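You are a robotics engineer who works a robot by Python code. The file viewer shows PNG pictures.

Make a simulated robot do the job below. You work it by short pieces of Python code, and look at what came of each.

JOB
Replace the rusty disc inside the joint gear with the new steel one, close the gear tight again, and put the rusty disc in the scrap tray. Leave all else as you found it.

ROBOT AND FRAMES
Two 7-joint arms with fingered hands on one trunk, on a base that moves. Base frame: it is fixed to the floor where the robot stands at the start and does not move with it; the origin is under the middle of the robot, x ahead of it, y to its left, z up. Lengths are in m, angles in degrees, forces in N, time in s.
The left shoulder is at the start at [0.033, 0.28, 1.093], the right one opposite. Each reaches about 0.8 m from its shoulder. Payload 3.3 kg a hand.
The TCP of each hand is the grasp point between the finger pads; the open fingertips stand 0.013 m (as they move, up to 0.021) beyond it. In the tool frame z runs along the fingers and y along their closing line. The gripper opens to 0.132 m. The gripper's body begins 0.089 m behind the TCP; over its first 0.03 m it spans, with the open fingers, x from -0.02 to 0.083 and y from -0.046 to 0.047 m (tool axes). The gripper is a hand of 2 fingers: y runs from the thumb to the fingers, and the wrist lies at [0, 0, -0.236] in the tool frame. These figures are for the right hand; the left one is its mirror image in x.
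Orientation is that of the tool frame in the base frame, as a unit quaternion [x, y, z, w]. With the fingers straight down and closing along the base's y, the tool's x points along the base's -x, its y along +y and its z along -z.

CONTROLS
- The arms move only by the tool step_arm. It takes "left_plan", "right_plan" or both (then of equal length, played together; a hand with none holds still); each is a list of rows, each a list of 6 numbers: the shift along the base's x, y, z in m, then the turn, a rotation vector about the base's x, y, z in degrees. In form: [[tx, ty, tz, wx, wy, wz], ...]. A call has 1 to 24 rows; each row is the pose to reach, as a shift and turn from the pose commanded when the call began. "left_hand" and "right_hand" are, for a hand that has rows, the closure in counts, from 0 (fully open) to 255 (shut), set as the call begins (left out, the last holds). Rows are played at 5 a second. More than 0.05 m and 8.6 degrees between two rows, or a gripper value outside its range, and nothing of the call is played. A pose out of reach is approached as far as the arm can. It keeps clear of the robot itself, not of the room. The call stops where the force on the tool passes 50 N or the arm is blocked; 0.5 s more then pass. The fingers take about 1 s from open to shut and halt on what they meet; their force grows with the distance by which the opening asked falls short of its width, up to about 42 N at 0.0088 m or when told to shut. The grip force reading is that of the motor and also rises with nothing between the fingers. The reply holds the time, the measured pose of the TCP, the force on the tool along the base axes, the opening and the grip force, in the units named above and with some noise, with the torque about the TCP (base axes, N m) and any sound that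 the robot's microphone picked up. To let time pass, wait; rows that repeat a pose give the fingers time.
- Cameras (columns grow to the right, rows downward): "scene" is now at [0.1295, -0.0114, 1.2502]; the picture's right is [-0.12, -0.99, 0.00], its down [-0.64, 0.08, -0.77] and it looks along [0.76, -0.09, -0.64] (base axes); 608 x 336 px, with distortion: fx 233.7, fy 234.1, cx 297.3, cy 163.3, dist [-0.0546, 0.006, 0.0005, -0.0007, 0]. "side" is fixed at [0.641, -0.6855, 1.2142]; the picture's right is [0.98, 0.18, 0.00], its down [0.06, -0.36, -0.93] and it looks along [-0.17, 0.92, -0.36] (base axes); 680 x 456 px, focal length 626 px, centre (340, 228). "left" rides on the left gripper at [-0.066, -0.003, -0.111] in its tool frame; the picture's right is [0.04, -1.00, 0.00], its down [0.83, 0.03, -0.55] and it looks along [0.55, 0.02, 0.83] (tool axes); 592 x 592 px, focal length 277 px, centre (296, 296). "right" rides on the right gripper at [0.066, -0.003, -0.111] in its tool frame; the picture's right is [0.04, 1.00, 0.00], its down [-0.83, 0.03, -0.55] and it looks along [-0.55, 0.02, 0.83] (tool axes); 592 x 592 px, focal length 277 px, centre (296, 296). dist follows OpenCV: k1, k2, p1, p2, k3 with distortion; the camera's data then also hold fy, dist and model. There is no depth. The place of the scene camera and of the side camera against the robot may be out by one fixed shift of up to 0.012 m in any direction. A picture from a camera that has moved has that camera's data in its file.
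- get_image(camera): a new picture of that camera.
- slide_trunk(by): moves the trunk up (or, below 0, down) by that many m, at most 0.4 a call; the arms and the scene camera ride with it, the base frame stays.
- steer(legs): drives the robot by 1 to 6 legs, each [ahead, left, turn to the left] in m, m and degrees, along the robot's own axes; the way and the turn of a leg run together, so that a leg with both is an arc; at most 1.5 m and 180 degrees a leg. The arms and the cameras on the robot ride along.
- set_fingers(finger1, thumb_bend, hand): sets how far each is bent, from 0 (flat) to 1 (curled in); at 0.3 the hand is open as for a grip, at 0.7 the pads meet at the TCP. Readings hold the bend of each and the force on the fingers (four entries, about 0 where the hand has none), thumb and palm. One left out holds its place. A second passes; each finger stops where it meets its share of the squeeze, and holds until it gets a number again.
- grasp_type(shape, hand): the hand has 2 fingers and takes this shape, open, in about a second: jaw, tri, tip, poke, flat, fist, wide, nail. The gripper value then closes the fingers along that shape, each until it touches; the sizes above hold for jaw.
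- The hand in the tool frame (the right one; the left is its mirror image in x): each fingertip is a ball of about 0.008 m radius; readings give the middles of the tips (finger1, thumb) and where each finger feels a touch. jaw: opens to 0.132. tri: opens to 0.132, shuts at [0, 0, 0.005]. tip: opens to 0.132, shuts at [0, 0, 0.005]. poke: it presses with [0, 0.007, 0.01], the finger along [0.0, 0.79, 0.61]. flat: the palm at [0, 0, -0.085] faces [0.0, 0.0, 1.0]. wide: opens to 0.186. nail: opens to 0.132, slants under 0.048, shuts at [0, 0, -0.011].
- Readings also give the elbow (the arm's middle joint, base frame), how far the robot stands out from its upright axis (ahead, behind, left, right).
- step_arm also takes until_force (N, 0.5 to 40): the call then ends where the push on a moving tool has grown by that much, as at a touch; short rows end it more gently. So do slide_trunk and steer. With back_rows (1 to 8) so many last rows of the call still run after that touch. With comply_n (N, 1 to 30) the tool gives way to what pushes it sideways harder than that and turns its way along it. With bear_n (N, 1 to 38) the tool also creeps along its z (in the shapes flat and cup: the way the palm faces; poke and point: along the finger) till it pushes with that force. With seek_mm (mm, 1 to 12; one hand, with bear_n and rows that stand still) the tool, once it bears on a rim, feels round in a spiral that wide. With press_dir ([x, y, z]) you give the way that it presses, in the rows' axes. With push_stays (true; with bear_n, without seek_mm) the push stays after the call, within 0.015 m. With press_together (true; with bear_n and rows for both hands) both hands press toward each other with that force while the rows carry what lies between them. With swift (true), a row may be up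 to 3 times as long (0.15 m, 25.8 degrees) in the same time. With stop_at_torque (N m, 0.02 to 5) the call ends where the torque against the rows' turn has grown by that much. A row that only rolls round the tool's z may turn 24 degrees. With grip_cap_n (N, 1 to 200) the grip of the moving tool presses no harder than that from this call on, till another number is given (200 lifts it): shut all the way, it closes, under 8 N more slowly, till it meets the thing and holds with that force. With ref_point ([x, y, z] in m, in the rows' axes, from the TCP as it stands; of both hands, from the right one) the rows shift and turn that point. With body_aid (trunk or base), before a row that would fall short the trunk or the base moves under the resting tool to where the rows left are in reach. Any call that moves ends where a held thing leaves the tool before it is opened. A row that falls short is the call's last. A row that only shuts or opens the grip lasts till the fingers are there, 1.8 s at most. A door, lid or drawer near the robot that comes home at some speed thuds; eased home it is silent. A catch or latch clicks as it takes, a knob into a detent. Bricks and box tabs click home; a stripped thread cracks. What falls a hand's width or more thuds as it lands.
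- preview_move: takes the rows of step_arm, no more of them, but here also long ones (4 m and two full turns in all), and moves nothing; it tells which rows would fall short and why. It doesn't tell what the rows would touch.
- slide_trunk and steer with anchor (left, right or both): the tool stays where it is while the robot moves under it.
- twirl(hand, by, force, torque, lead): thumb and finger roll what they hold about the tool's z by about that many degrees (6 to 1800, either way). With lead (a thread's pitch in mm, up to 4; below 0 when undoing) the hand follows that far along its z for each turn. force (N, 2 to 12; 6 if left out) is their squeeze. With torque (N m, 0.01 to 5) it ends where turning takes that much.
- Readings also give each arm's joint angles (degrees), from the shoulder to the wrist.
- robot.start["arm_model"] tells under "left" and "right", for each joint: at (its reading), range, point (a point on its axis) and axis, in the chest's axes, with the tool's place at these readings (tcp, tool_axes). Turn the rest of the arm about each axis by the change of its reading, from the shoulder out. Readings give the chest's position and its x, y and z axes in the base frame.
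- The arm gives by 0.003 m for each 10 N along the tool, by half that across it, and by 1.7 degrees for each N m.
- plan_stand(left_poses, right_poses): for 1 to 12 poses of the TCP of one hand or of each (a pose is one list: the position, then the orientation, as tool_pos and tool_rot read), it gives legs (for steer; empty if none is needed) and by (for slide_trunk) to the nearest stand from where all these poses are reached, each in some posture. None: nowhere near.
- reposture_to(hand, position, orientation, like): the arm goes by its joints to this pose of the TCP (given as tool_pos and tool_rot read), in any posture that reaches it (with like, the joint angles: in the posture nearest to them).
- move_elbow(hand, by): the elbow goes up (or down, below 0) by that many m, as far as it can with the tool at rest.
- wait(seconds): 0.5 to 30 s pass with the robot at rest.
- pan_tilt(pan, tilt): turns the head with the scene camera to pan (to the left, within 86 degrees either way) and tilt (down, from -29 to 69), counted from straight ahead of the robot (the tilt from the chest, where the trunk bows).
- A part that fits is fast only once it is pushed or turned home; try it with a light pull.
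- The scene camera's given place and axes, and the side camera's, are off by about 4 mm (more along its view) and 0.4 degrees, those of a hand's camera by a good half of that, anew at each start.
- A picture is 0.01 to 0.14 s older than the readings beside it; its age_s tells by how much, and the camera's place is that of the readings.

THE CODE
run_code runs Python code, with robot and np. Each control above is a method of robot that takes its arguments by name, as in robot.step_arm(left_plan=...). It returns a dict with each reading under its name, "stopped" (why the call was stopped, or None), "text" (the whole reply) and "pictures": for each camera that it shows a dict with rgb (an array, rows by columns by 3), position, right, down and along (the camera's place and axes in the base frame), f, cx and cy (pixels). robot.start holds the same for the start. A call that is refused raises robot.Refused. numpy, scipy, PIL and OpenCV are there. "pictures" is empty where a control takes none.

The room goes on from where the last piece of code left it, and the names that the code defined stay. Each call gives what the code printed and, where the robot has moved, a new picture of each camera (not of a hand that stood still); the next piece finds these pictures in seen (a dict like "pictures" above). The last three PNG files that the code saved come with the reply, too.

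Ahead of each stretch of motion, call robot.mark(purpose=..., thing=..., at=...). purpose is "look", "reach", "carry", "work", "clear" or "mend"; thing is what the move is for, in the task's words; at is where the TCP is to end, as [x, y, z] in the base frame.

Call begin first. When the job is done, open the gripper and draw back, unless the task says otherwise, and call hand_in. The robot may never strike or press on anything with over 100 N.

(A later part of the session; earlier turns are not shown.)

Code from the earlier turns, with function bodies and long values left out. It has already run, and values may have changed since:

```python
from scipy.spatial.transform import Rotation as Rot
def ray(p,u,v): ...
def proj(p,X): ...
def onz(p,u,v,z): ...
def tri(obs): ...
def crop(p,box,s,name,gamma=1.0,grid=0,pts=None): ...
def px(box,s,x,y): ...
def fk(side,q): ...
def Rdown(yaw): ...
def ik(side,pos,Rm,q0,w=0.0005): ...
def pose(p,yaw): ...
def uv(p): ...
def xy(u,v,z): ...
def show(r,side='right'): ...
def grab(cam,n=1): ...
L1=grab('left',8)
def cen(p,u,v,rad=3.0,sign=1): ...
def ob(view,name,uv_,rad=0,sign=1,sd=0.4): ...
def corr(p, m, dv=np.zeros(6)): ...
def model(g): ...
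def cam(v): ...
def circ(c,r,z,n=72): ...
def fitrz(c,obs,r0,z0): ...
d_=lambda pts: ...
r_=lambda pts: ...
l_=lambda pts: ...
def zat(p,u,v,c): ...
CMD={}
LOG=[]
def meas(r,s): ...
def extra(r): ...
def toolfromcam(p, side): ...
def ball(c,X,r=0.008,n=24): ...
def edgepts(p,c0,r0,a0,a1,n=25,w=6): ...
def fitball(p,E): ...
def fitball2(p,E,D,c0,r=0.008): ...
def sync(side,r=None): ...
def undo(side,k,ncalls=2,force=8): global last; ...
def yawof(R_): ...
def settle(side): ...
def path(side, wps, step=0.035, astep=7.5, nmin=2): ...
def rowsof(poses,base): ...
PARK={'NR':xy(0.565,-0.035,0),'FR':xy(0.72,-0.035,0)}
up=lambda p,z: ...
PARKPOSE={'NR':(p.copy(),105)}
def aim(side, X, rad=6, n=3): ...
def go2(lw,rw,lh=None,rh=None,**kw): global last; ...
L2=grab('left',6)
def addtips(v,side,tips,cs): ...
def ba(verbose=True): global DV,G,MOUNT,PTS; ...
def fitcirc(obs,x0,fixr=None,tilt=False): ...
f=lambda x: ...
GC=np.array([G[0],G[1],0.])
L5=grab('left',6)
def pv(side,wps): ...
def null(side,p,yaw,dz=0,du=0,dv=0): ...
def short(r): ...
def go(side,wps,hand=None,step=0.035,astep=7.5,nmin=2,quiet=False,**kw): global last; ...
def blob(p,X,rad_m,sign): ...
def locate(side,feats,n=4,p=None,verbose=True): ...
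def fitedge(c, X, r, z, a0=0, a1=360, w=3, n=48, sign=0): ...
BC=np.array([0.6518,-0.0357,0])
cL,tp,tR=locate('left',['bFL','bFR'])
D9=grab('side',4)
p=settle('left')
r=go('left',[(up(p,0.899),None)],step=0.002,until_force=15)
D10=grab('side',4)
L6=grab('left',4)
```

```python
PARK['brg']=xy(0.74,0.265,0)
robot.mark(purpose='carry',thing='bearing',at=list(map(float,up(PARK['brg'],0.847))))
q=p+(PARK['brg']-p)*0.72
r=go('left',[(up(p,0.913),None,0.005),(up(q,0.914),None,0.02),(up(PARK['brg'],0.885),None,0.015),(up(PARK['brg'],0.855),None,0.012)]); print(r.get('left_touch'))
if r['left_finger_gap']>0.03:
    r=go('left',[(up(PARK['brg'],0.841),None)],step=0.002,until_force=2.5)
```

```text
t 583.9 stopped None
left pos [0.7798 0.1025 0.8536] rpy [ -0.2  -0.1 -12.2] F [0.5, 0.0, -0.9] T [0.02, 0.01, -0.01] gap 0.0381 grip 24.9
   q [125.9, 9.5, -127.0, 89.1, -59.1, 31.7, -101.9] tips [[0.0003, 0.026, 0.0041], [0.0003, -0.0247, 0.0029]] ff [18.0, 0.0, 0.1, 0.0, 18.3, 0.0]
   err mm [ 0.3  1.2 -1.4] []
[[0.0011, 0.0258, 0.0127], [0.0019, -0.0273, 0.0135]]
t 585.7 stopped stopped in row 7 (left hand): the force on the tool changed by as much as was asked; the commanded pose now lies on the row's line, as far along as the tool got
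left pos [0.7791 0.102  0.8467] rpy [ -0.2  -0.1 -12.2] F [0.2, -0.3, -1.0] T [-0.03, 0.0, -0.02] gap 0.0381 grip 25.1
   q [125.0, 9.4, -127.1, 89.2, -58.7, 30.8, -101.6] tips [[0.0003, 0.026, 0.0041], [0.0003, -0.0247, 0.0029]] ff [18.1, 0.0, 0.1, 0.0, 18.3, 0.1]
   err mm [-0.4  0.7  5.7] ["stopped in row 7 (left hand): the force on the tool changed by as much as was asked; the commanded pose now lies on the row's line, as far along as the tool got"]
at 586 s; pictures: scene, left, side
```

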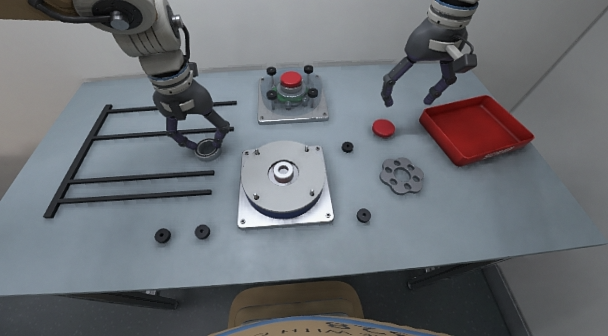

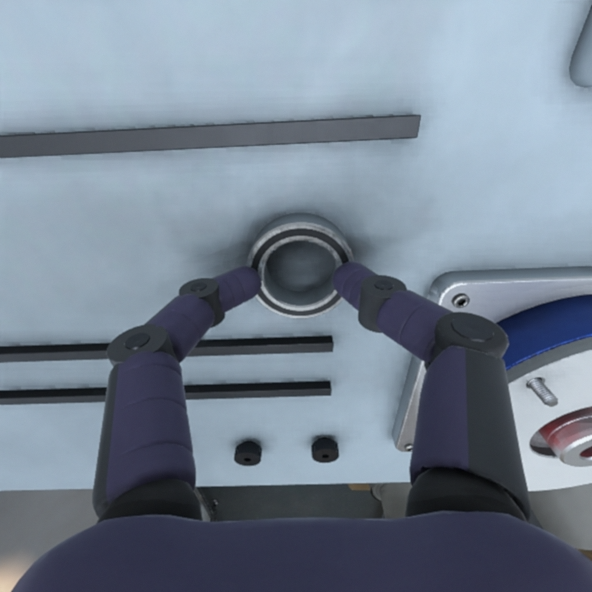

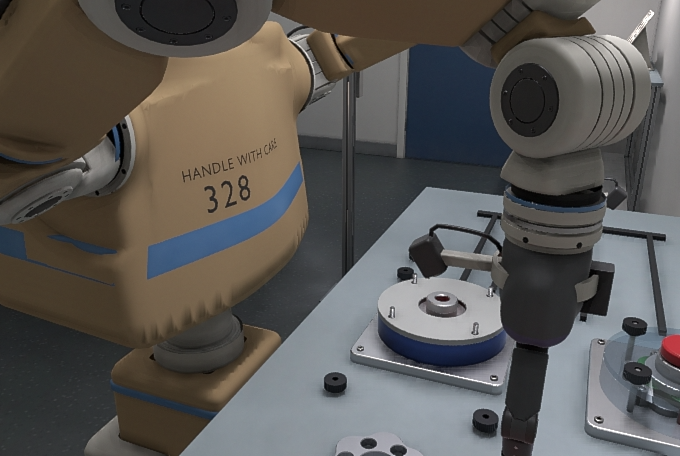

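```python
p=settle('left'); PARKPOSE['brg']=(p.copy(),-12.2); print(p)
robot.mark(purpose='clear',thing='bearing',at=list(map(float,up(p,0.9))))
r=go('left',[(p,None)],hand=135,nmin=2,quiet=True)
robot.mark(purpose='reach',thing='cover of the joint gear',at=list(map(float,up(BC,0.865))))
r=go('left',[(up(p,0.87),None,0.015),(up(p*0.6+BC*0.4,0.925),None),(up(BC,0.915),-12.2,0.02)],hand=60)
last=r=robot.grasp_type(shape='wide',hand='left'); show(r,'left')
```

```text
[0.7784 0.1018 0.8473]
t 589.9 stopped None
left pos [ 0.6526 -0.0371  0.914 ] rpy [ -0.2  -0.1 -12.2] F [0.3, -0.6, 0.0] T [0.02, 0.02, -0.03] gap 0.0983 grip 0.0
   q [132.8, -10.6, -108.2, 87.1, -65.3, 39.0, -79.8] tips [[0.0001, 0.0583, 0.0049], [0.0005, -0.059, 0.0052]] ff [0.0, 0.1, 0.0, 0.0, 0.0, 0.0]
   err mm [ 0.8 -1.4 -1. ] []
t 590.8 stopped None
left pos [ 0.6526 -0.0371  0.914 ] rpy [ -0.2  -0.1 -12.2] F [-0.2, -1.0, -0.2] T [-0.01, -0.01, 0.0] gap 0.1845 grip 0.0
   q [132.8, -10.6, -108.2, 87.1, -65.3, 39.0, -79.8] tips [[-0.0009, 0.1005, -0.0127], [0.0011, -0.1007, -0.0146]] ff [0.1, 0.0, 0.0, 0.1, 0.0, 0.1]
at 591 s; pictures: scene, left, side
```

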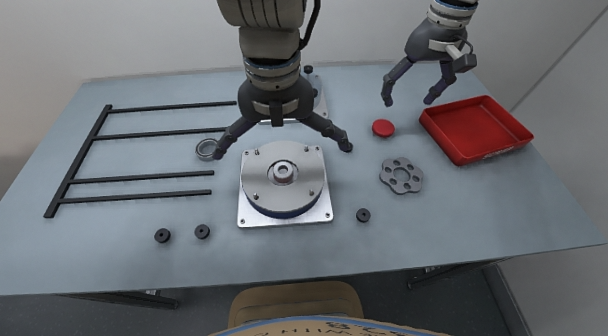

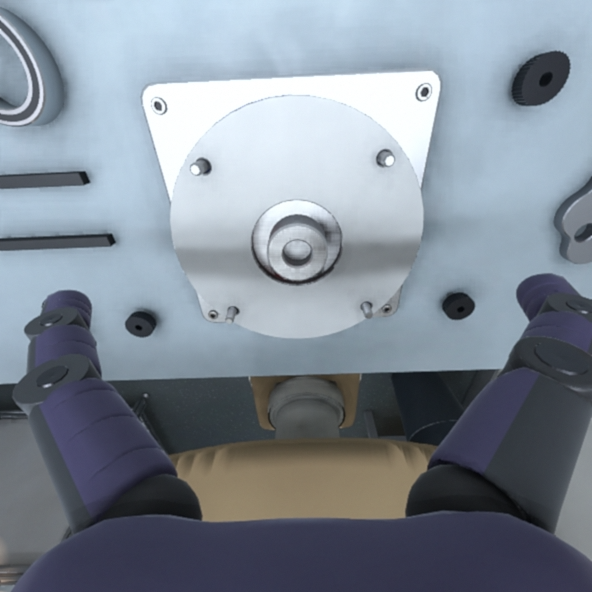

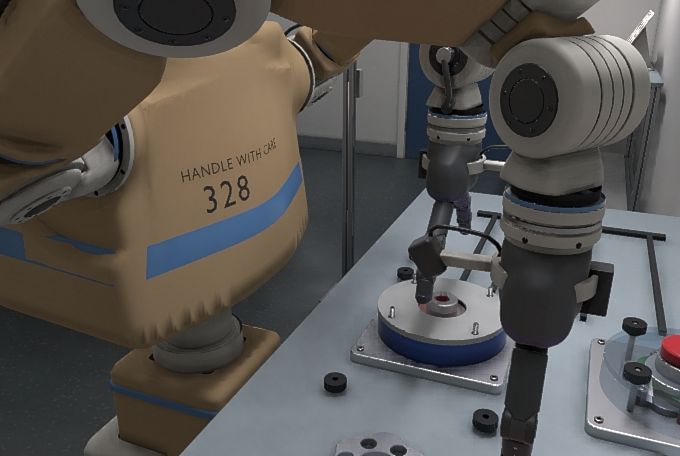

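```python
L7=grab('left',4)
def totool(p,side,u,v,x):
    c=corr(p,MOUNT[side]); tp,tR=toolfromcam(p,side); o,d=ray(c,u,v); o=tR.inv().apply(o-tp); d=tR.inv().apply(d); return o+d*(x-o[0])/d[0]
for nm,p,pts in [('wide',L7,[(47,322),(53,375),(575,307),(560,358)]),('0.132',L1,[(123,297),(106,352),(483,282),(500,337)]),('0.067',L5,[(169,290),(115,348),(419,284),(500,335)]),('0.038',L2,[(197,286),(138,341),(393,283),(474,330)])]:
    print(nm,[np.round(totool(p,'left',u,v,-0.0115 if i%2==0 else -0.0135)[1:]*1000,1) for i,(u,v) in enumerate(pts)])
cL,tp,tR=locate('left',['bFL','bFR','bNL','bNR'],p=L7)
print('cover',fitedge(cL,GC,0.075,0.866,w=2.5), 'hole',fitedge(cL,GC,0.028,0.866,w=2))
crop(L7,(235,185,360,300),8,'a.png',1.2,10)
```

```text
wide [array([ 83.6, -36.9]), array([ 62.2, -61.5]), array([-87.3, -37.5]), array([-64. , -60.3])]
0.132 [array([ 65.3, -23.1]), array([ 53. , -53.8]), array([-67.9, -20.9]), array([-54.4, -52.3])]
0.067 [array([ 49.5, -19.2]), array([ 51.3, -52.4]), array([-44.6, -20.8]), array([-54.8, -51.5])]
0.038 [array([ 39.4, -17. ]), array([ 46.1, -49.8]), array([-35.4, -19.5]), array([-49.1, -49.2])]
loc dv [ 0.3 -0.1 -1.7 -0.1 -0.2  0.3] res [-0.   0.  -0.3  0.1  0.2 -0.3  0.3 -0.1] tool [ 0.6524 -0.0369  0.9142]
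cover (array([ 0.6511, -0.0354,  0.0746]), np.float64(0.1447281090732888)) hole (array([ 0.6509, -0.0351,  0.0276]), np.float64(0.255120230518692))
at 591 s; pictures: a.png
```

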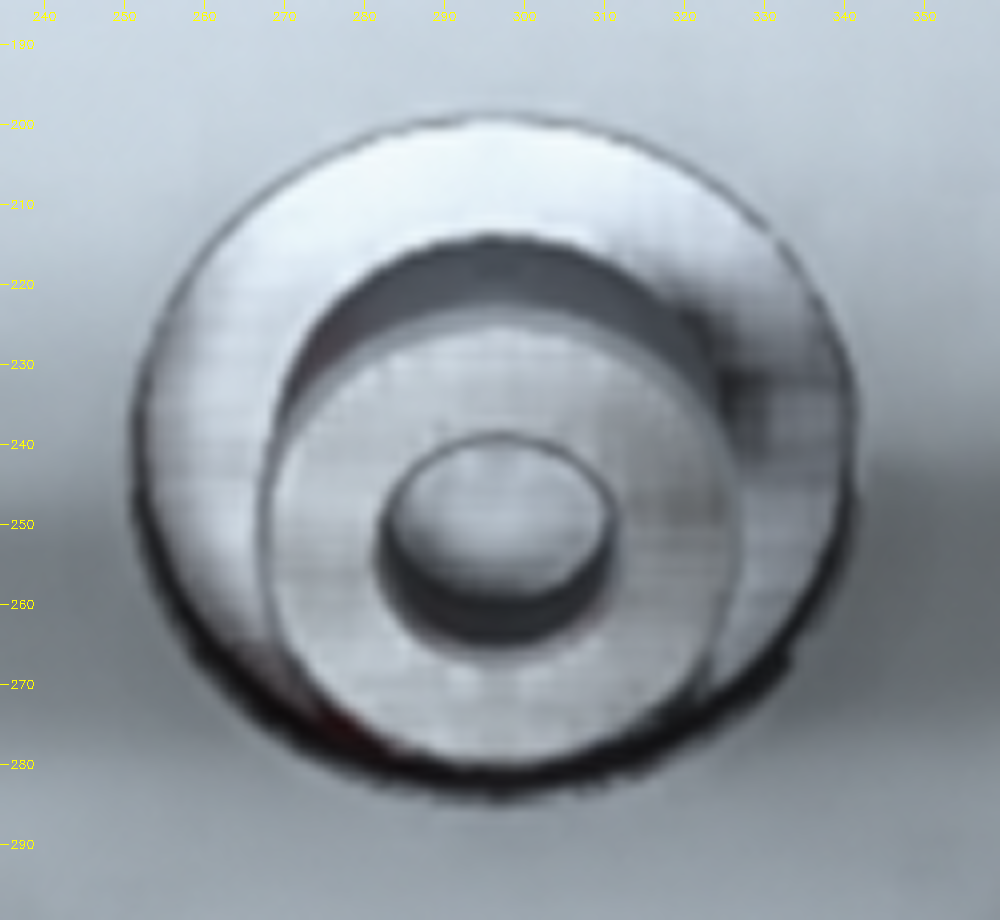

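```python
CC=np.array([0.6511,-0.0354,0]); CMD['left']=(tp,CMD['left'][1])
r=go('left',[(up(CC,0.89),-12.2,0.015),(up(CC,0.862),-12.2,0.008)],hand=28)
cL,tp,tR=locate('left',['bFL','bFR'])
```

```text
t 592.4 stopped None
left pos [ 0.6529 -0.0352  0.8641] rpy [ -0.1  -0.  -12.2] F [0.6, 1.1, -0.1] T [0.01, 0.03, -0.02] gap 0.1653 grip 0.1
   q [126.0, -10.9, -110.4, 90.2, -62.6, 31.1, -76.9] tips [[0.0007, 0.0897, -0.0053], [0.0008, -0.0925, -0.0059]] ff [0.0, 0.1, 0.1, 0.0, 0.1, 0.0]
   err mm [1.8 0.2 2.1] []
loc dv [-0.9 -0.7 -1.1 -0.1  0.1 -0.3] res [ 0.2 -0.2 -0.1  0.1] tool [ 0.6515 -0.0352  0.8632]
at 592 s; pictures: scene, left, side
```

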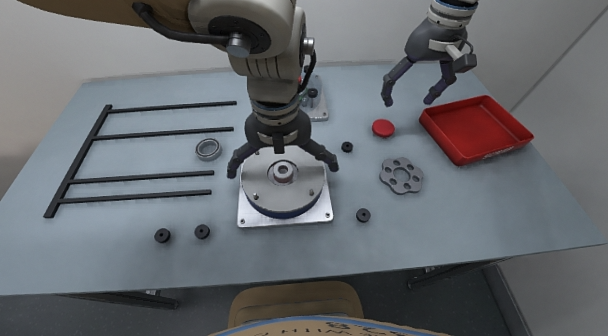

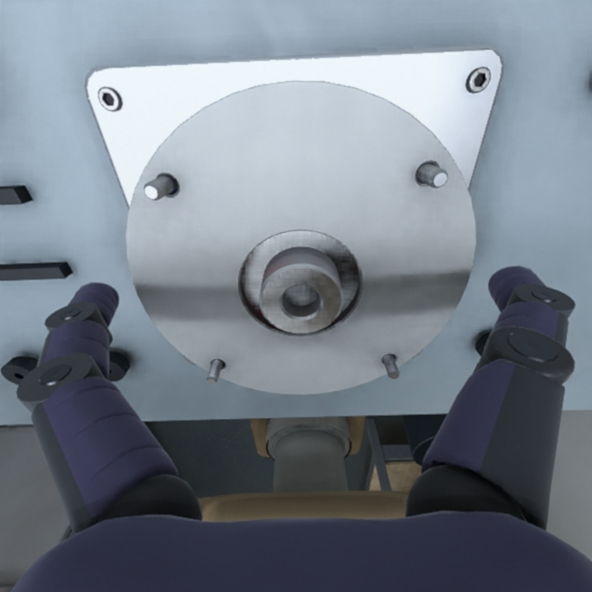

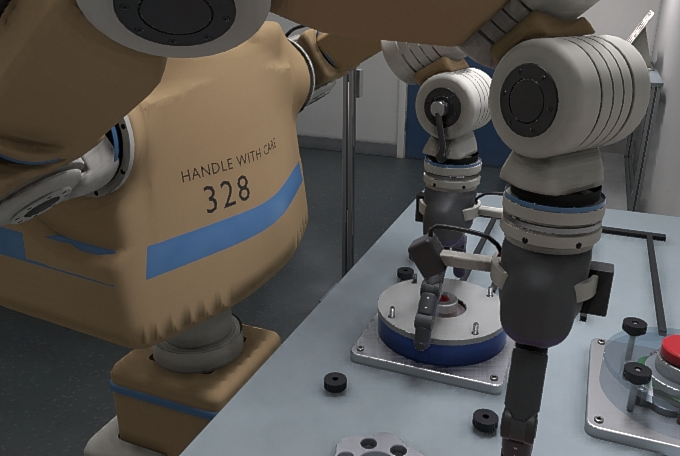

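```python
CMD['left']=(tp,CMD['left'][1]); p=tp.copy()
r=go('left',[(p,None)],hand=255,nmin=3,grip_cap_n=25); print(r.get('left_touch'))
robot.mark(purpose='carry',thing='cover of the joint gear',at=list(map(float,xy(0.74,0.43,0.831))))
r=go('left',[(up(p,p[2]+0.006),None)],step=0.0015,until_force=15); print(r.get('left_touch'))
D10=grab('side',4); crop(D10,(370,265,520,375),6,'a.png',0.8,10)
```

```text
t 594.4 stopped None
left pos [ 0.6524 -0.036   0.8655] rpy [ -0.2  -0.3 -12.1] F [5.6, 0.1, 5.4] T [-0.05, 0.01, -0.02] gap 0.1376 grip 25.1
   q [126.3, -10.7, -110.3, 90.1, -62.7, 31.2, -77.0] tips [[0.0001, 0.076, 0.0031], [-0.0005, -0.0775, 0.0032]] ff [24.9, 0.0, 0.0, 0.0, 24.0, 0.0]
   err mm [ 0.9 -0.8  2.3] []
[[0.0001, 0.0741, -0.0018], [0.0001, -0.0746, 0.0004]]
t 596.0 stopped None
left pos [ 0.6545 -0.0345  0.8673] rpy [ -0.2  -0.3 -12.1] F [4.2, -1.0, -3.2] T [-0.1, -0.01, 0.02] gap 0.136 grip 25.0
   q [126.7, -10.5, -110.0, 90.3, -62.9, 31.5, -77.0] tips [[-0.0001, 0.0761, 0.0039], [-0.0005, -0.0775, 0.0032]] ff [25.1, 0.0, 0.0, 0.0, 24.4, 0.1]
   err mm [ 3.   0.7 -1.9] []
[[0.0001, 0.0743, 0.0002], [-0.0001, -0.075, 0.0012]]
at 596 s; pictures: scene, left, side, a.png
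```

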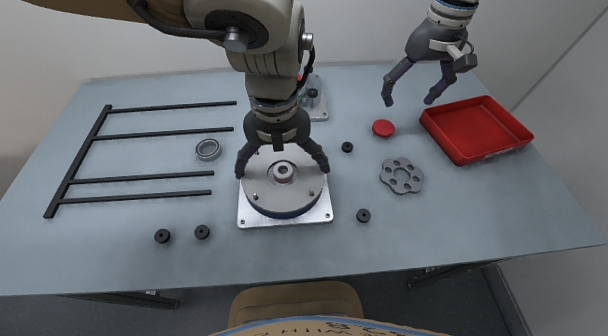

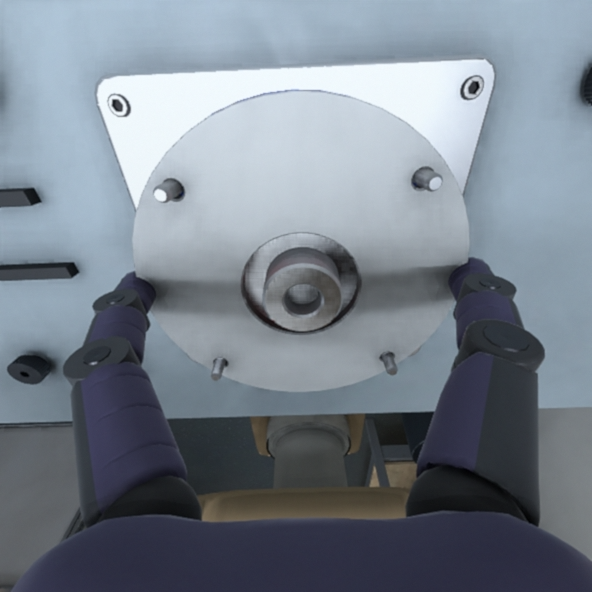

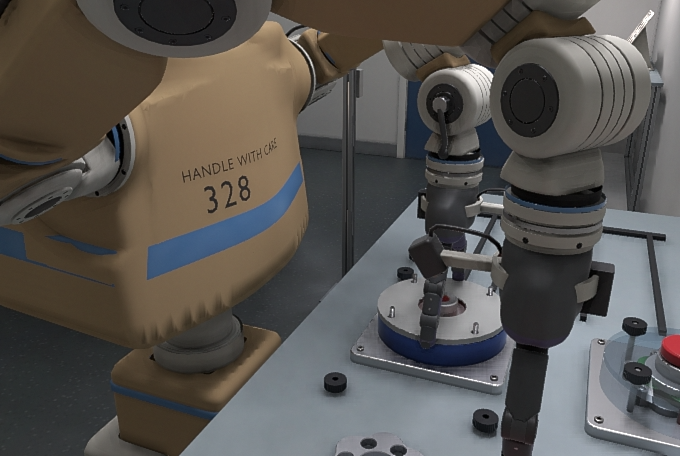

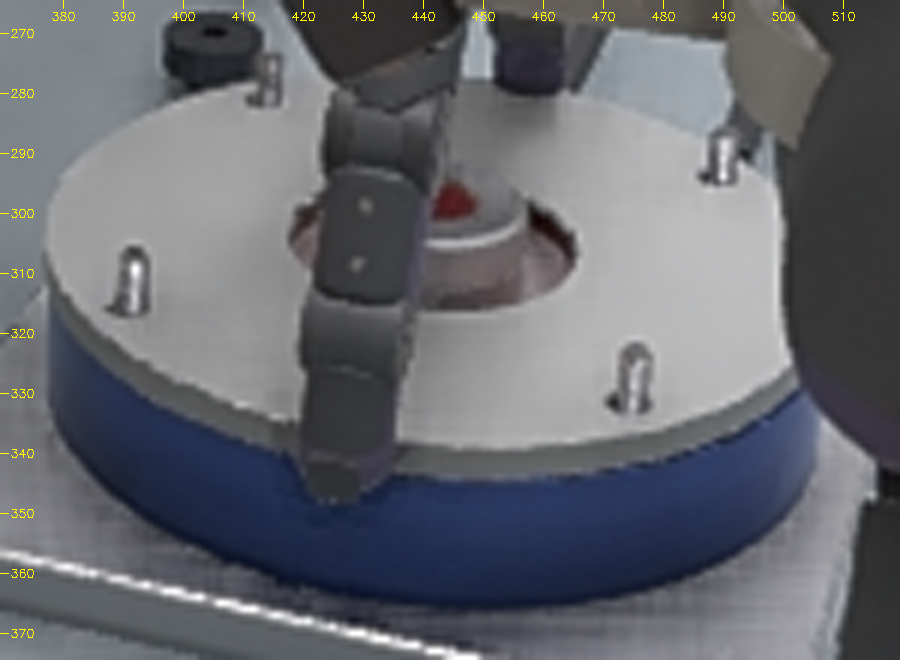

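```python
cL,tp,tR=locate('left',['bFL','bFR'])
print('cover',fitedge(cL,GC,0.075,0.867,w=2.5,a0=-70,a1=50), 'hole',fitedge(cL,GC,0.028,0.867,w=2))
p=CMD['left'][0]+np.array([0.001,-0.0002,0])
r=go('left',[(up(p,0.873),None),(up(p,0.892),None)],step=0.003,until_force=15); print(r.get('left_touch'))
D10=grab('side',4); crop(D10,(370,245,520,375),6,'a.png',0.8,10)
```

```text
loc dv [-0.4  0.2 -1.   0.   0.1  0.5] res [ 0.2  0.2 -0.2 -0.3] tool [ 0.6537 -0.0349  0.8674]
cover (array([ 0.6516, -0.035 ,  0.0741]), np.float64(0.11289981067556798)) hole (array([ 0.652 , -0.035 ,  0.0271]), np.float64(0.16475771818441448))
t 597.2 stopped stopped in row 3 (left hand): the force on the tool changed by as much as was asked; the commanded pose now lies on the row's line, as far along as the tool got
left pos [ 0.6541 -0.0329  0.8752] rpy [ -1.2  -0.4 -12.2] F [3.9, 6.7, 8.1] T [-0.62, 0.11, -0.16] gap 0.1293 grip 25.0
   q [127.2, -9.1, -109.3, 91.1, -62.7, 31.5, -77.3] tips [[-0.0003, 0.0722, 0.0052], [-0.0007, -0.0709, 0.0058]] ff [22.9, 0.0, 0.0, 0.0, 23.1, 0.0]
   err mm [  1.6   2.5 -16.8] ["stopped in row 3 (left hand): the force on the tool changed by as much as was asked; the commanded pose now lies on the row's line, as far along as the tool got"]
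[[-0.0008, 0.0712, 0.0026], [0.0018, -0.0751, 0.0122]]
at 597 s; pictures: scene, left, side, a.png
```

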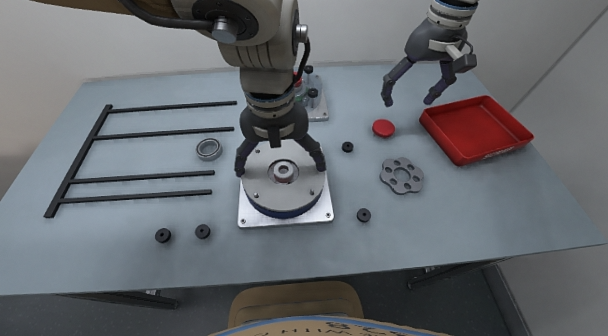

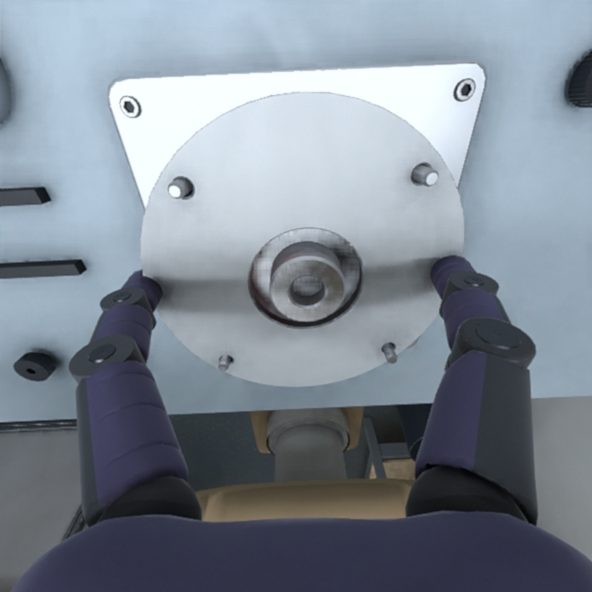

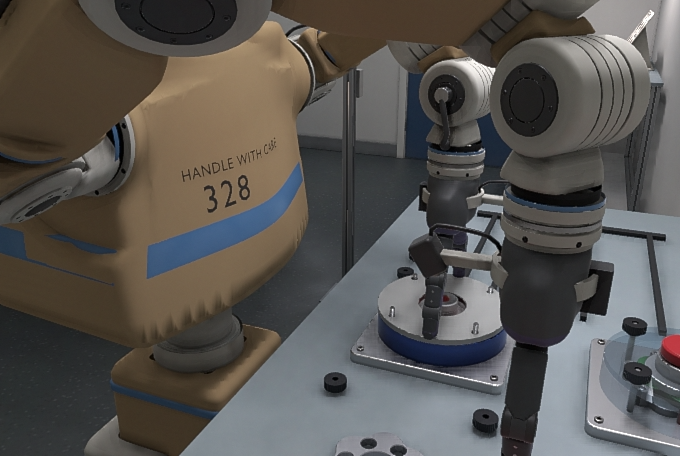

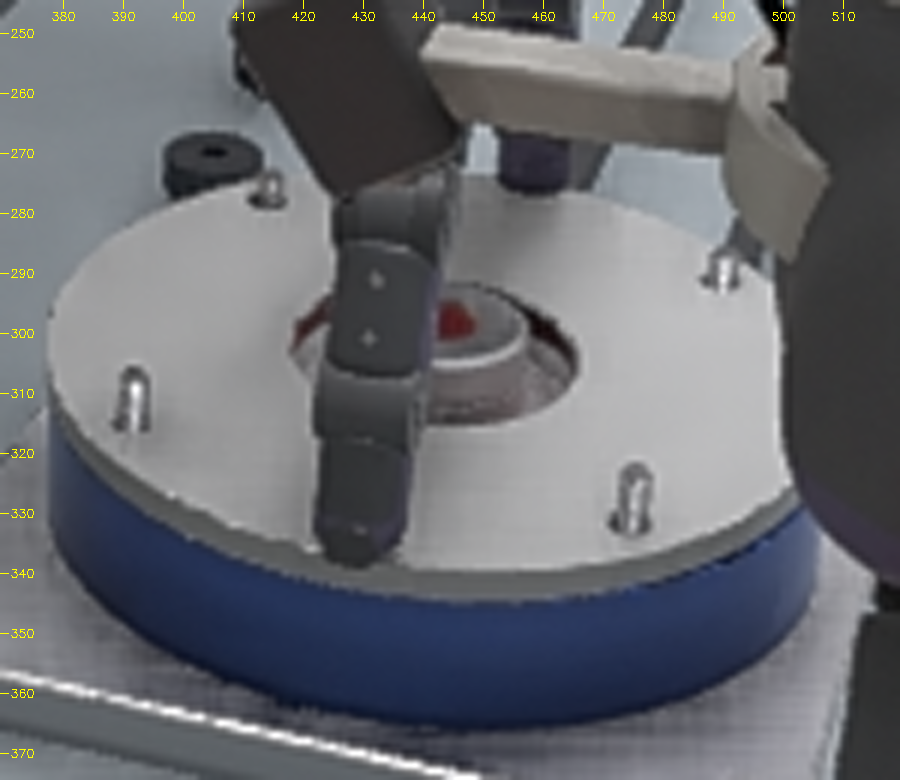

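```python
L8=grab('left',6)
cL,tp,tR=locate('left',['bFL','bFR'],p=L8)
tips=[tp+tR.apply(t) for t in last['left_fingertips']]; tch=[tp+tR.apply(t) for t in last['left_touch']]
print(tips,tch,[np.hypot(*(t-CC)[:2]) for t in tips+tch])
pts=list(ball(cL,tips[0]))+list(ball(cL,tips[1]))+list(proj(cL,np.array(tch)))
crop(L8,(95,235,205,345),8,'a.png',0.7,10,pts=pts); crop(L8,(400,220,510,330),8,'b.png',0.7,10,pts=pts)
for r_ in LOG[-4:]: print(r_['t'],r_['left_bend'],r_['left_finger_gap'],r_['left_fingertips'],r_['left_finger forces'])
```

```text
loc dv [ 0.4 -0.7 -0.4 -0.1 -0.1  0.3] res [ 0.1  0.1 -0.1 -0.2] tool [ 0.6545 -0.0326  0.8749]
[array([0.6703, 0.0378, 0.8681]), array([ 0.64  , -0.1021,  0.8707])] [array([0.6706, 0.0367, 0.8708]), array([ 0.6366, -0.1058,  0.8644])] [np.float64(0.07563092479421221), np.float64(0.06759721759976747), np.float64(0.07471107267039806), np.float64(0.07185626436050022)]
592.4 [0.15, 0.06] 0.1653 [[0.0007, 0.0897, -0.0053], [0.0008, -0.0925, -0.0059]] [0.0, 0.1, 0.1, 0.0, 0.1, 0.0]
594.4 [0.28, 0.27] 0.1376 [[0.0001, 0.076, 0.0031], [-0.0005, -0.0775, 0.0032]] [24.9, 0.0, 0.0, 0.0, 24.0, 0.0]
596.0 [0.29, 0.3] 0.136 [[-0.0001, 0.0761, 0.0039], [-0.0005, -0.0775, 0.0032]] [25.1, 0.0, 0.0, 0.0, 24.4, 0.1]
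597.2 [0.31, 0.31] 0.1293 [[-0.0003, 0.0722, 0.0052], [-0.0007, -0.0709, 0.0058]] [22.9, 0.0, 0.0, 0.0, 23.1, 0.0]
at 597 s; pictures: a.png, b.png
```

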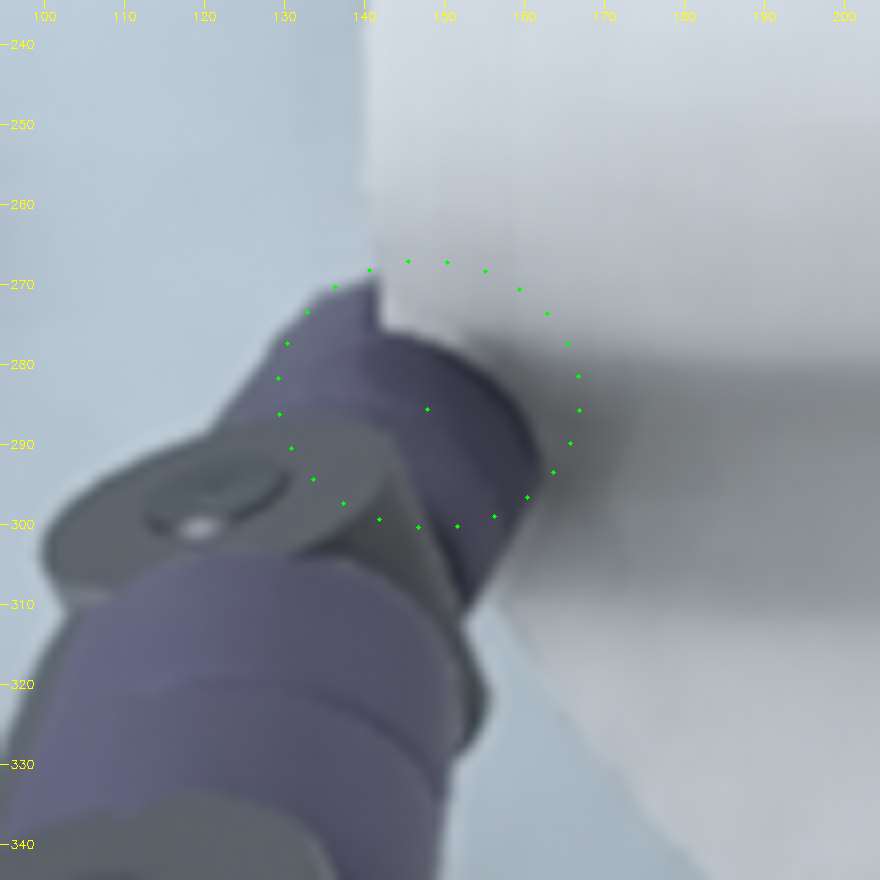

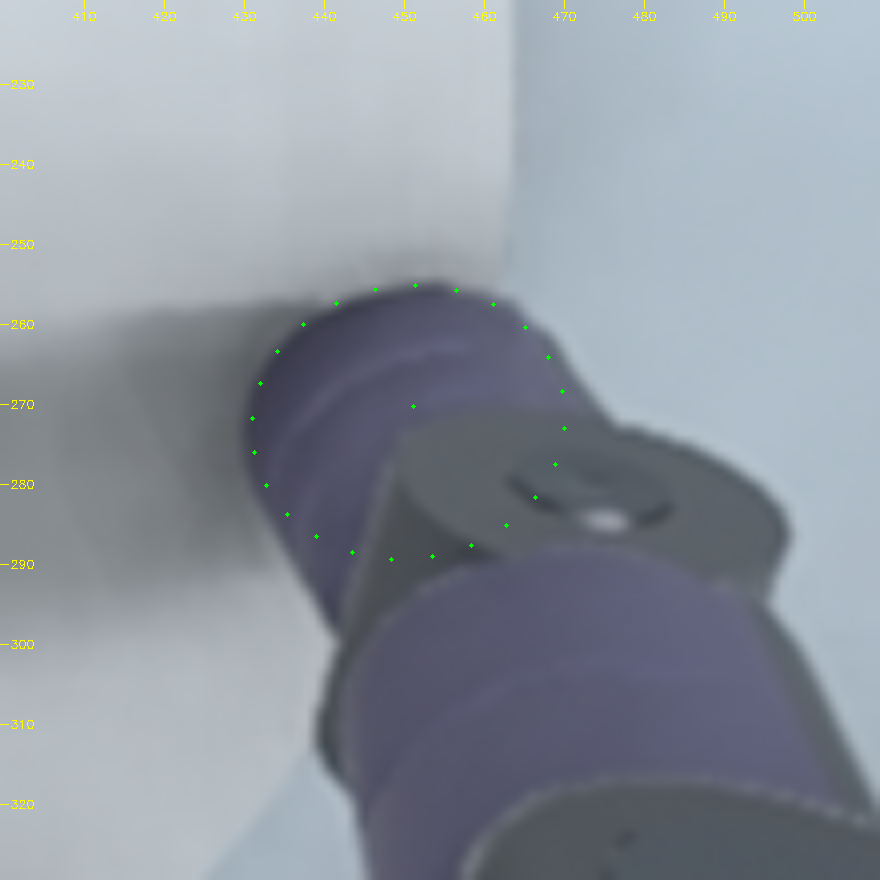

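```python
CMD['left']=(tp,tR)
robot.mark(purpose='mend',thing='cover: grip anew, lower',at=list(map(float,up(CC,0.862))))
r=go('left',[(tp,None)],hand=30,nmin=3); 
cL,tp,tR=locate('left',['bFL','bFR'])
cv_=fitedge(cL,GC,0.075,0.866,w=2.5); print('cover',cv_, 'hole',fitedge(cL,GC,0.028,0.866,w=2))
CC=np.r_[cv_[0][:2],0]; CMD['left']=(tp,tR)
r=go('left',[(up(CC,0.862),0.0)],step=0.005,astep=4)
cL,tp,tR=locate('left',['bFL','bFR'])
```

```text
t 600.2 stopped None
left pos [ 0.6551 -0.0329  0.8746] rpy [ -1.9  -0.1 -12.4] F [-0.2, -0.2, 0.5] T [-0.01, -0.04, -0.02] gap 0.1646 grip 0.1
   q [126.9, -8.0, -109.3, 92.0, -62.3, 31.0, -77.3] tips [[0.0004, 0.0907, -0.0052], [-0.0003, -0.0899, -0.0059]] ff [0.0, 0.1, 0.1, 0.0, 0.0, 0.1]
   err mm [ 0.6 -0.3 -0.3] []
loc dv [-0.2 -0.  -2.   0.   0.  -0.3] res [ 0.2 -0.2 -0.2  0.1] tool [ 0.6553 -0.032   0.8741]
cover (array([ 0.6513, -0.0353,  0.0746]), np.float64(0.10921049635932711)) hole (array([ 0.6522, -0.0353,  0.0273]), np.float64(0.216682684579245))
t 601.8 stopped None
left pos [ 0.6477 -0.0375  0.8603] rpy [1.7 0.2 0.3] F [-1.0, 0.2, 0.2] T [-0.01, 0.01, 0.03] gap 0.1646 grip 0.1
   q [123.5, -13.2, -108.0, 86.5, -68.1, 31.0, -67.0] tips [[0.0004, 0.0907, -0.0052], [-0.0003, -0.0899, -0.0059]] ff [0.0, 0.0, 0.1, 0.0, 0.0, 0.1]
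   err mm [-3.6 -2.2 -1.7] []
loc dv [ 1.1  1.  -1.1  0.1 -0.1  0.8] res [ 0.   0.3 -0.1 -0.8] tool [ 0.6473 -0.0373  0.8598]
at 602 s; pictures: scene, left, side
```

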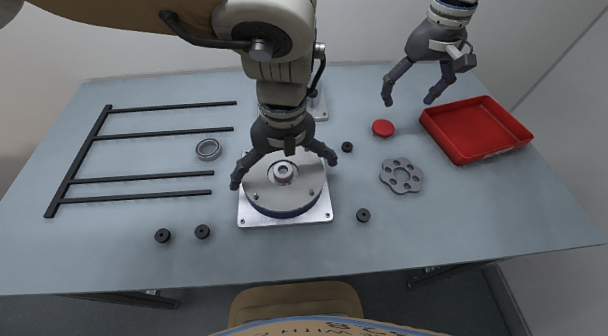

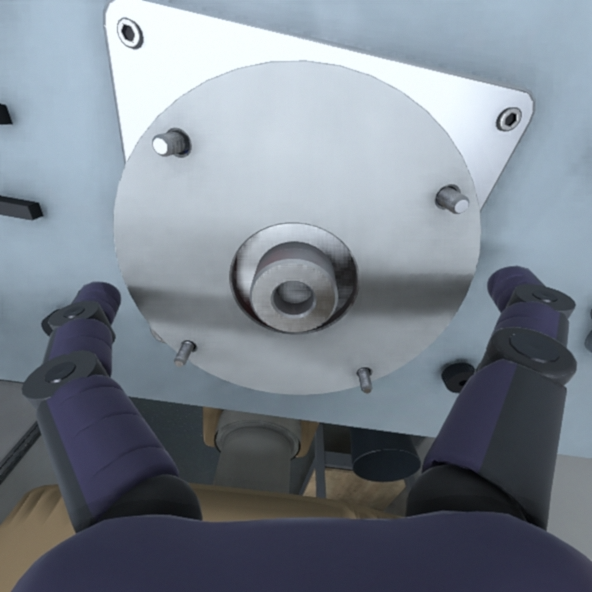

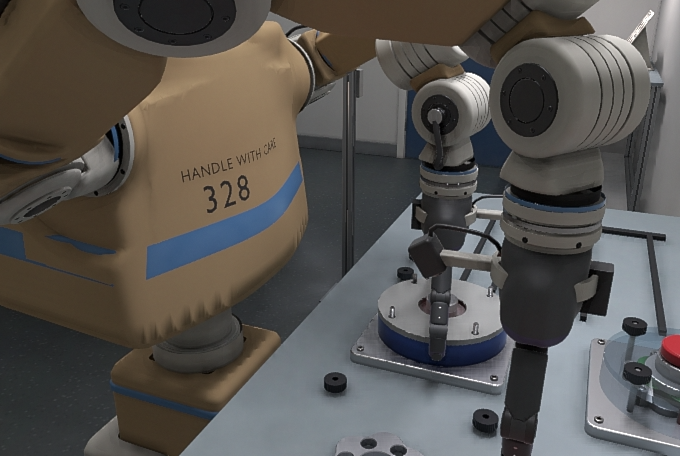

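```python
CMD['left']=(tp,Rot.from_quat(last['left_tool_rot']))
r=go('left',[(up(CC,0.8615),0.0)],step=0.003,nmin=3)
cL,tp,tR=locate('left',['bFL','bFR'])
if np.linalg.norm((tp-CC)[:2])<0.0015:
    p=CMD['left'][0].copy()
    r=go('left',[(p,None)],hand=255,nmin=3,grip_cap_n=25); print(r.get('left_touch'))
    cL,tp,tR=locate('left',['bFL','bFR'])
```

```text
t 602.9 stopped None
left pos [ 0.6521 -0.0377  0.8615] rpy [0.  0.1 0.2] F [-0.1, 0.8, 0.8] T [0.01, 0.03, -0.01] gap 0.1646 grip 0.0
   q [123.3, -10.8, -107.4, 88.4, -67.3, 29.3, -66.8] tips [[0.0004, 0.0907, -0.0052], [-0.0003, -0.0899, -0.0059]] ff [0.1, 0.0, 0.1, 0.1, 0.0, 0.0]
   err mm [ 0.8 -2.4  0. ] []
loc dv [-0.   1.5 -0.6  0.1  0.   0.5] res [ 0.   0.3 -0.1 -0.4] tool [ 0.6523 -0.0365  0.8621]
at 603 s; pictures: scene, left, side
```

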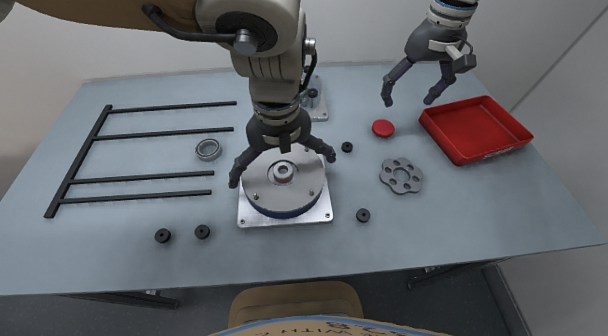

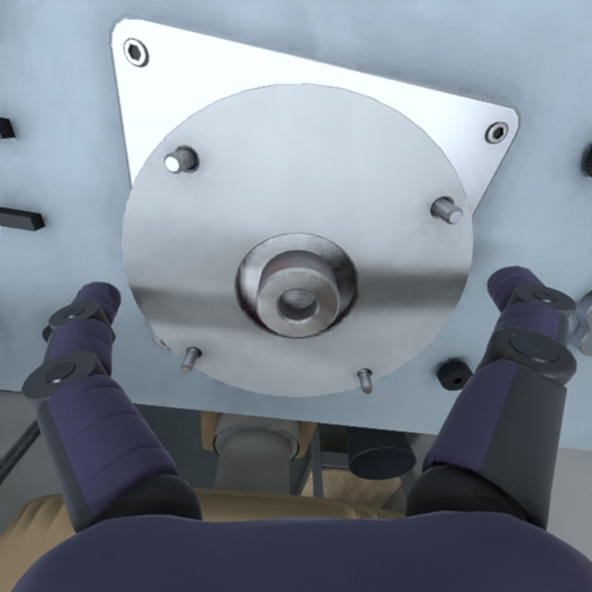

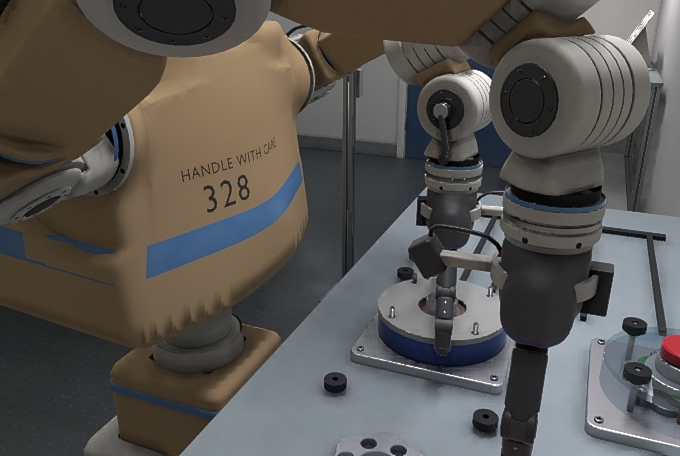

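```python
CMD['left']=(tp,CMD['left'][1])
p=up(CC,0.8612)
r=go('left',[(p,None)],hand=255,nmin=2,grip_cap_n=25); print(r.get('left_touch'))
cL,tp,tR=locate('left',['bFL','bFR'])
```

```text
t 604.6 stopped None
left pos [ 0.6512 -0.0351  0.8655] rpy [ 0.7 -0.1 -2.3] F [1.3, 2.7, 4.9] T [0.0, -0.05, -0.31] gap 0.1381 grip 25.0
   q [124.1, -11.3, -107.6, 88.5, -67.4, 29.9, -68.9] tips [[-0.0003, 0.0772, 0.0023], [0.0003, -0.0757, 0.0031]] ff [21.8, 0.0, 0.0, 0.0, 19.2, 0.0]
   err mm [-0.1  0.2  4.3] []
[[-0.0003, 0.076, 0.0002], [0.0, -0.0733, -0.0018]]
loc dv [-0.7 -0.4 -0.9 -0.   0.1  0.1] res [ 0.1  0.1 -0.1 -0.1] tool [ 0.6509 -0.0359  0.8638]
at 605 s; pictures: scene, left, side
```

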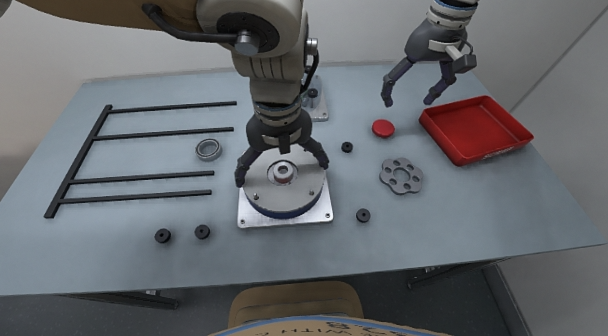

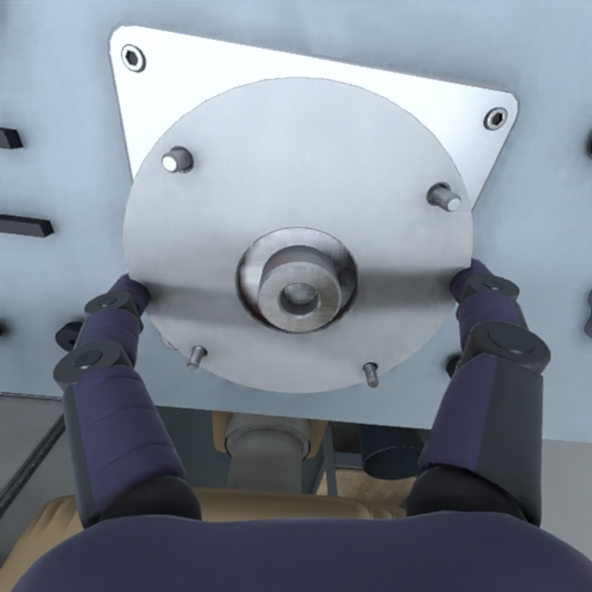

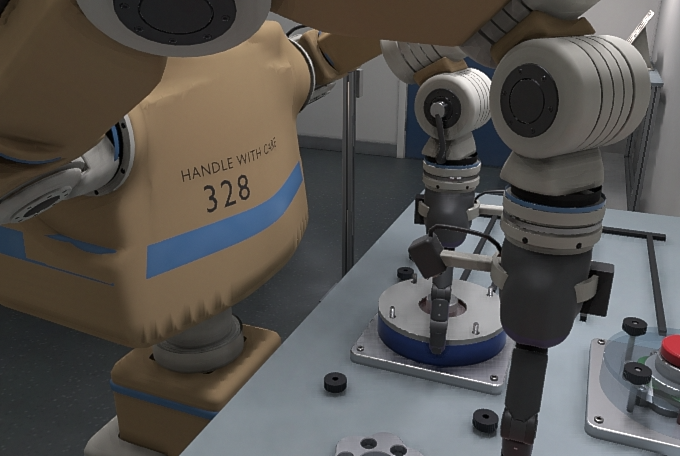

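```python
def brief(r,s='left'):
    print('  ',r['t'],'z',r[s+'_tool_pos'][2],'F',r[s+'_wrist_force'],'T',r[s+'_torque'],'gap',r[s+'_finger_gap'],'tipz',[t[2] for t in r[s+'_fingertips']],'touch',r.get(s+'_touch'),r['stopped'])
robot.mark(purpose='carry',thing='cover of the joint gear',at=list(map(float,xy(0.74,0.43,0.831))))
r=go('left',[(up(p,0.8615),-3.0)],nmin=2,grip_cap_n=35,quiet=True); brief(r)
r=go('left',[(up(p,0.868),-3.0)],step=0.002,quiet=True); brief(r); show(r,'left')
cL,tp,tR=locate('left',['bFL','bFR'])
D10=grab('side',4); crop(D10,(370,255,520,375),6,'a.png',0.8,10)
```

```text
605.5 z 0.8673 F [-1.0, -3.9, 24.1] T [0.72, -0.09, -0.14] gap 0.1344 tipz [0.0036, 0.0044] touch None None
   606.0 z 0.8718 F [0.6, -4.5, 13.3] T [0.63, -0.04, -0.09] gap 0.1261 tipz [0.0052, 0.0049] touch [[0.0006, 0.0746, 0.0107], [-0.0001, -0.0713, 0.0051]] stopped in row 1 (left hand): the force on the tool passed its limit at 60 N (the readings are from after the stop); the commanded pose is now the measured one
t 606.0 stopped stopped in row 1 (left hand): the force on the tool passed its limit at 60 N (the readings are from after the stop); the commanded pose is now the measured one
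left pos [ 0.6514 -0.0379  0.8718] rpy [ 1.5 -0.3 -3.8] F [0.6, -4.5, 13.3] T [0.63, -0.04, -0.09] gap 0.1261 grip 35.3
   q [125.5, -12.4, -107.8, 86.8, -68.1, 32.1, -71.3] tips [[0.0, 0.0712, 0.0052], [0.0001, -0.0732, 0.0049]] ff [40.9, 0.1, 0.0, 0.0, 30.6, 0.0]
loc dv [-0.1 -0.5 -1.4 -0.1  0.   0.4] res [ 0.2  0.2 -0.1 -0.4] tool [ 0.6506 -0.0375  0.8723]
at 606 s; hardest force stop 60 N; pictures: scene, left, side, a.png
```

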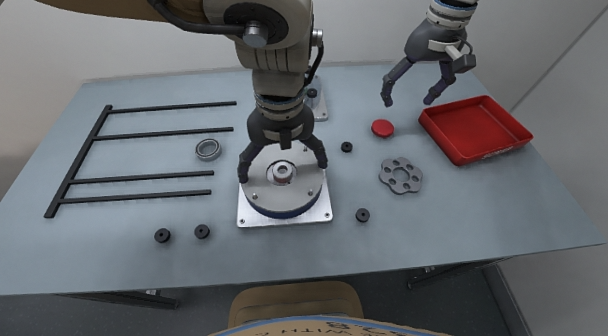

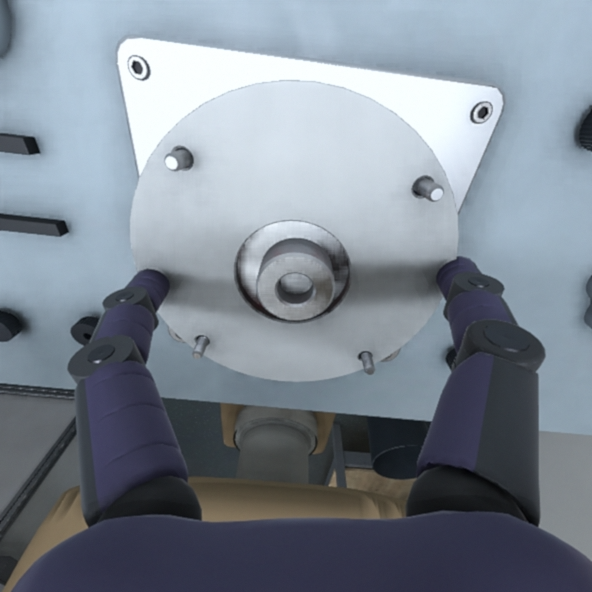

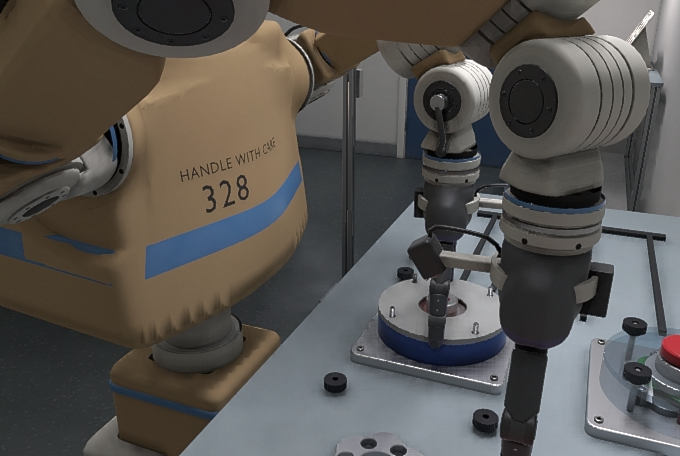

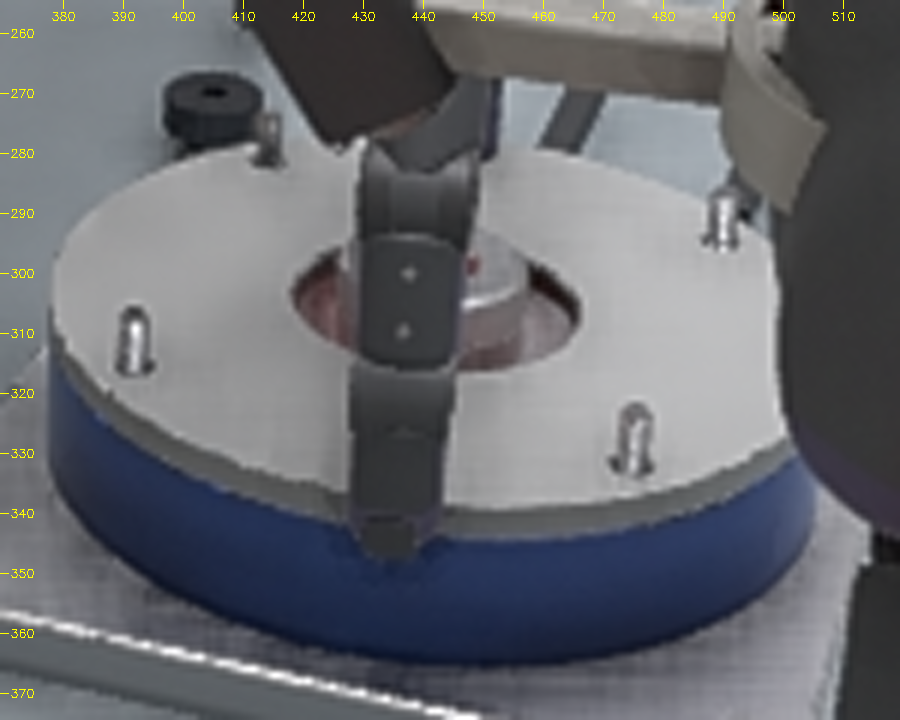

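```python
p=CMD['left'][0].copy()
robot.mark(purpose='mend',thing='hub shaft, to lift hub and cover together',at=list(map(float,up(GC,0.877))))
r=go('left',[(p,None)],hand=30,nmin=2,grip_cap_n=20,quiet=True); brief(r); show(r,'left')
r=go('left',[(up(GC,0.90),-12.2)],step=0.012,astep=5)
CMD['left']=(CMD['left'][0],Rot.from_quat(r['left_tool_rot']))
last=r=robot.grasp_type(shape='tip',hand='left'); show(r,'left')
L9=grab('left',6); D11=grab('side',6)
cL,tp,tR=locate('left',['bFL','bFR'],p=L9)
crop(L9,(225,190,375,330),7,'a.png',1.1,10); crop(D11,(400,275,490,330),12,'b.png',0.9,10)
```

```text
608.0 z 0.884 F [-3.4, -0.6, 9.4] T [0.13, 0.03, 0.08] gap 0.0164 tipz [0.0044, 0.0056] touch [[-0.001, 0.0171, 0.0095], None] stopped in row 1 (left hand): the force on the tool passed its limit at 66 N (the readings are from after the stop); the commanded pose is now the measured one
t 608.0 stopped stopped in row 1 (left hand): the force on the tool passed its limit at 66 N (the readings are from after the stop); the commanded pose is now the measured one
left pos [ 0.651  -0.0415  0.884 ] rpy [ 0.7 -0.4 -3.6] F [-3.4, -0.6, 9.4] T [0.13, 0.03, 0.08] gap 0.0164 grip 0.0
   q [126.8, -12.5, -107.0, 85.7, -68.5, 33.5, -71.7] tips [[0.0002, 0.013, 0.0044], [-0.001, -0.019, 0.0056]] ff [11.0, 0.1, 0.0, 0.0, 0.0, 0.0]
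t 609.4 stopped None
left pos [ 0.6521 -0.0341  0.8976] rpy [  0.8  -0.4 -12.6] F [0.0, 0.1, -0.2] T [-0.03, 0.03, -0.02] gap 0.0142 grip 0.0
   q [129.6, -10.8, -107.0, 88.0, -67.5, 35.2, -80.0] tips [[-0.0001, 0.0157, 0.0064], [-0.0004, -0.0167, 0.0041]] ff [0.0, 0.1, 0.1, 0.0, 0.0, 0.0]
   err mm [ 0.6  0.5 -2.4] ['stops so far: 2, the hardest at 66 N']
t 610.3 stopped None
left pos [ 0.6522 -0.0342  0.8973] rpy [  0.8  -0.4 -12.6] F [0.3, 0.6, 0.2] T [-0.01, 0.04, 0.0] gap 0.1223 grip 0.1
   q [129.5, -10.9, -107.0, 88.0, -67.6, 35.2, -80.0] tips [[-0.0006, 0.0725, 0.0043], [-0.0005, -0.0725, 0.0049]] ff [0.0, 0.1, 0.0, 0.1, 0.0, 0.0]
loc dv [-1.3  1.  -1.1  0.1  0.1 -0. ] res [ 0.2 -0.  -0.3  0. ] tool [ 0.6514 -0.0339  0.8978]
at 610 s; hardest force stop 66 N; pictures: scene, left, side, a.png, b.png
```

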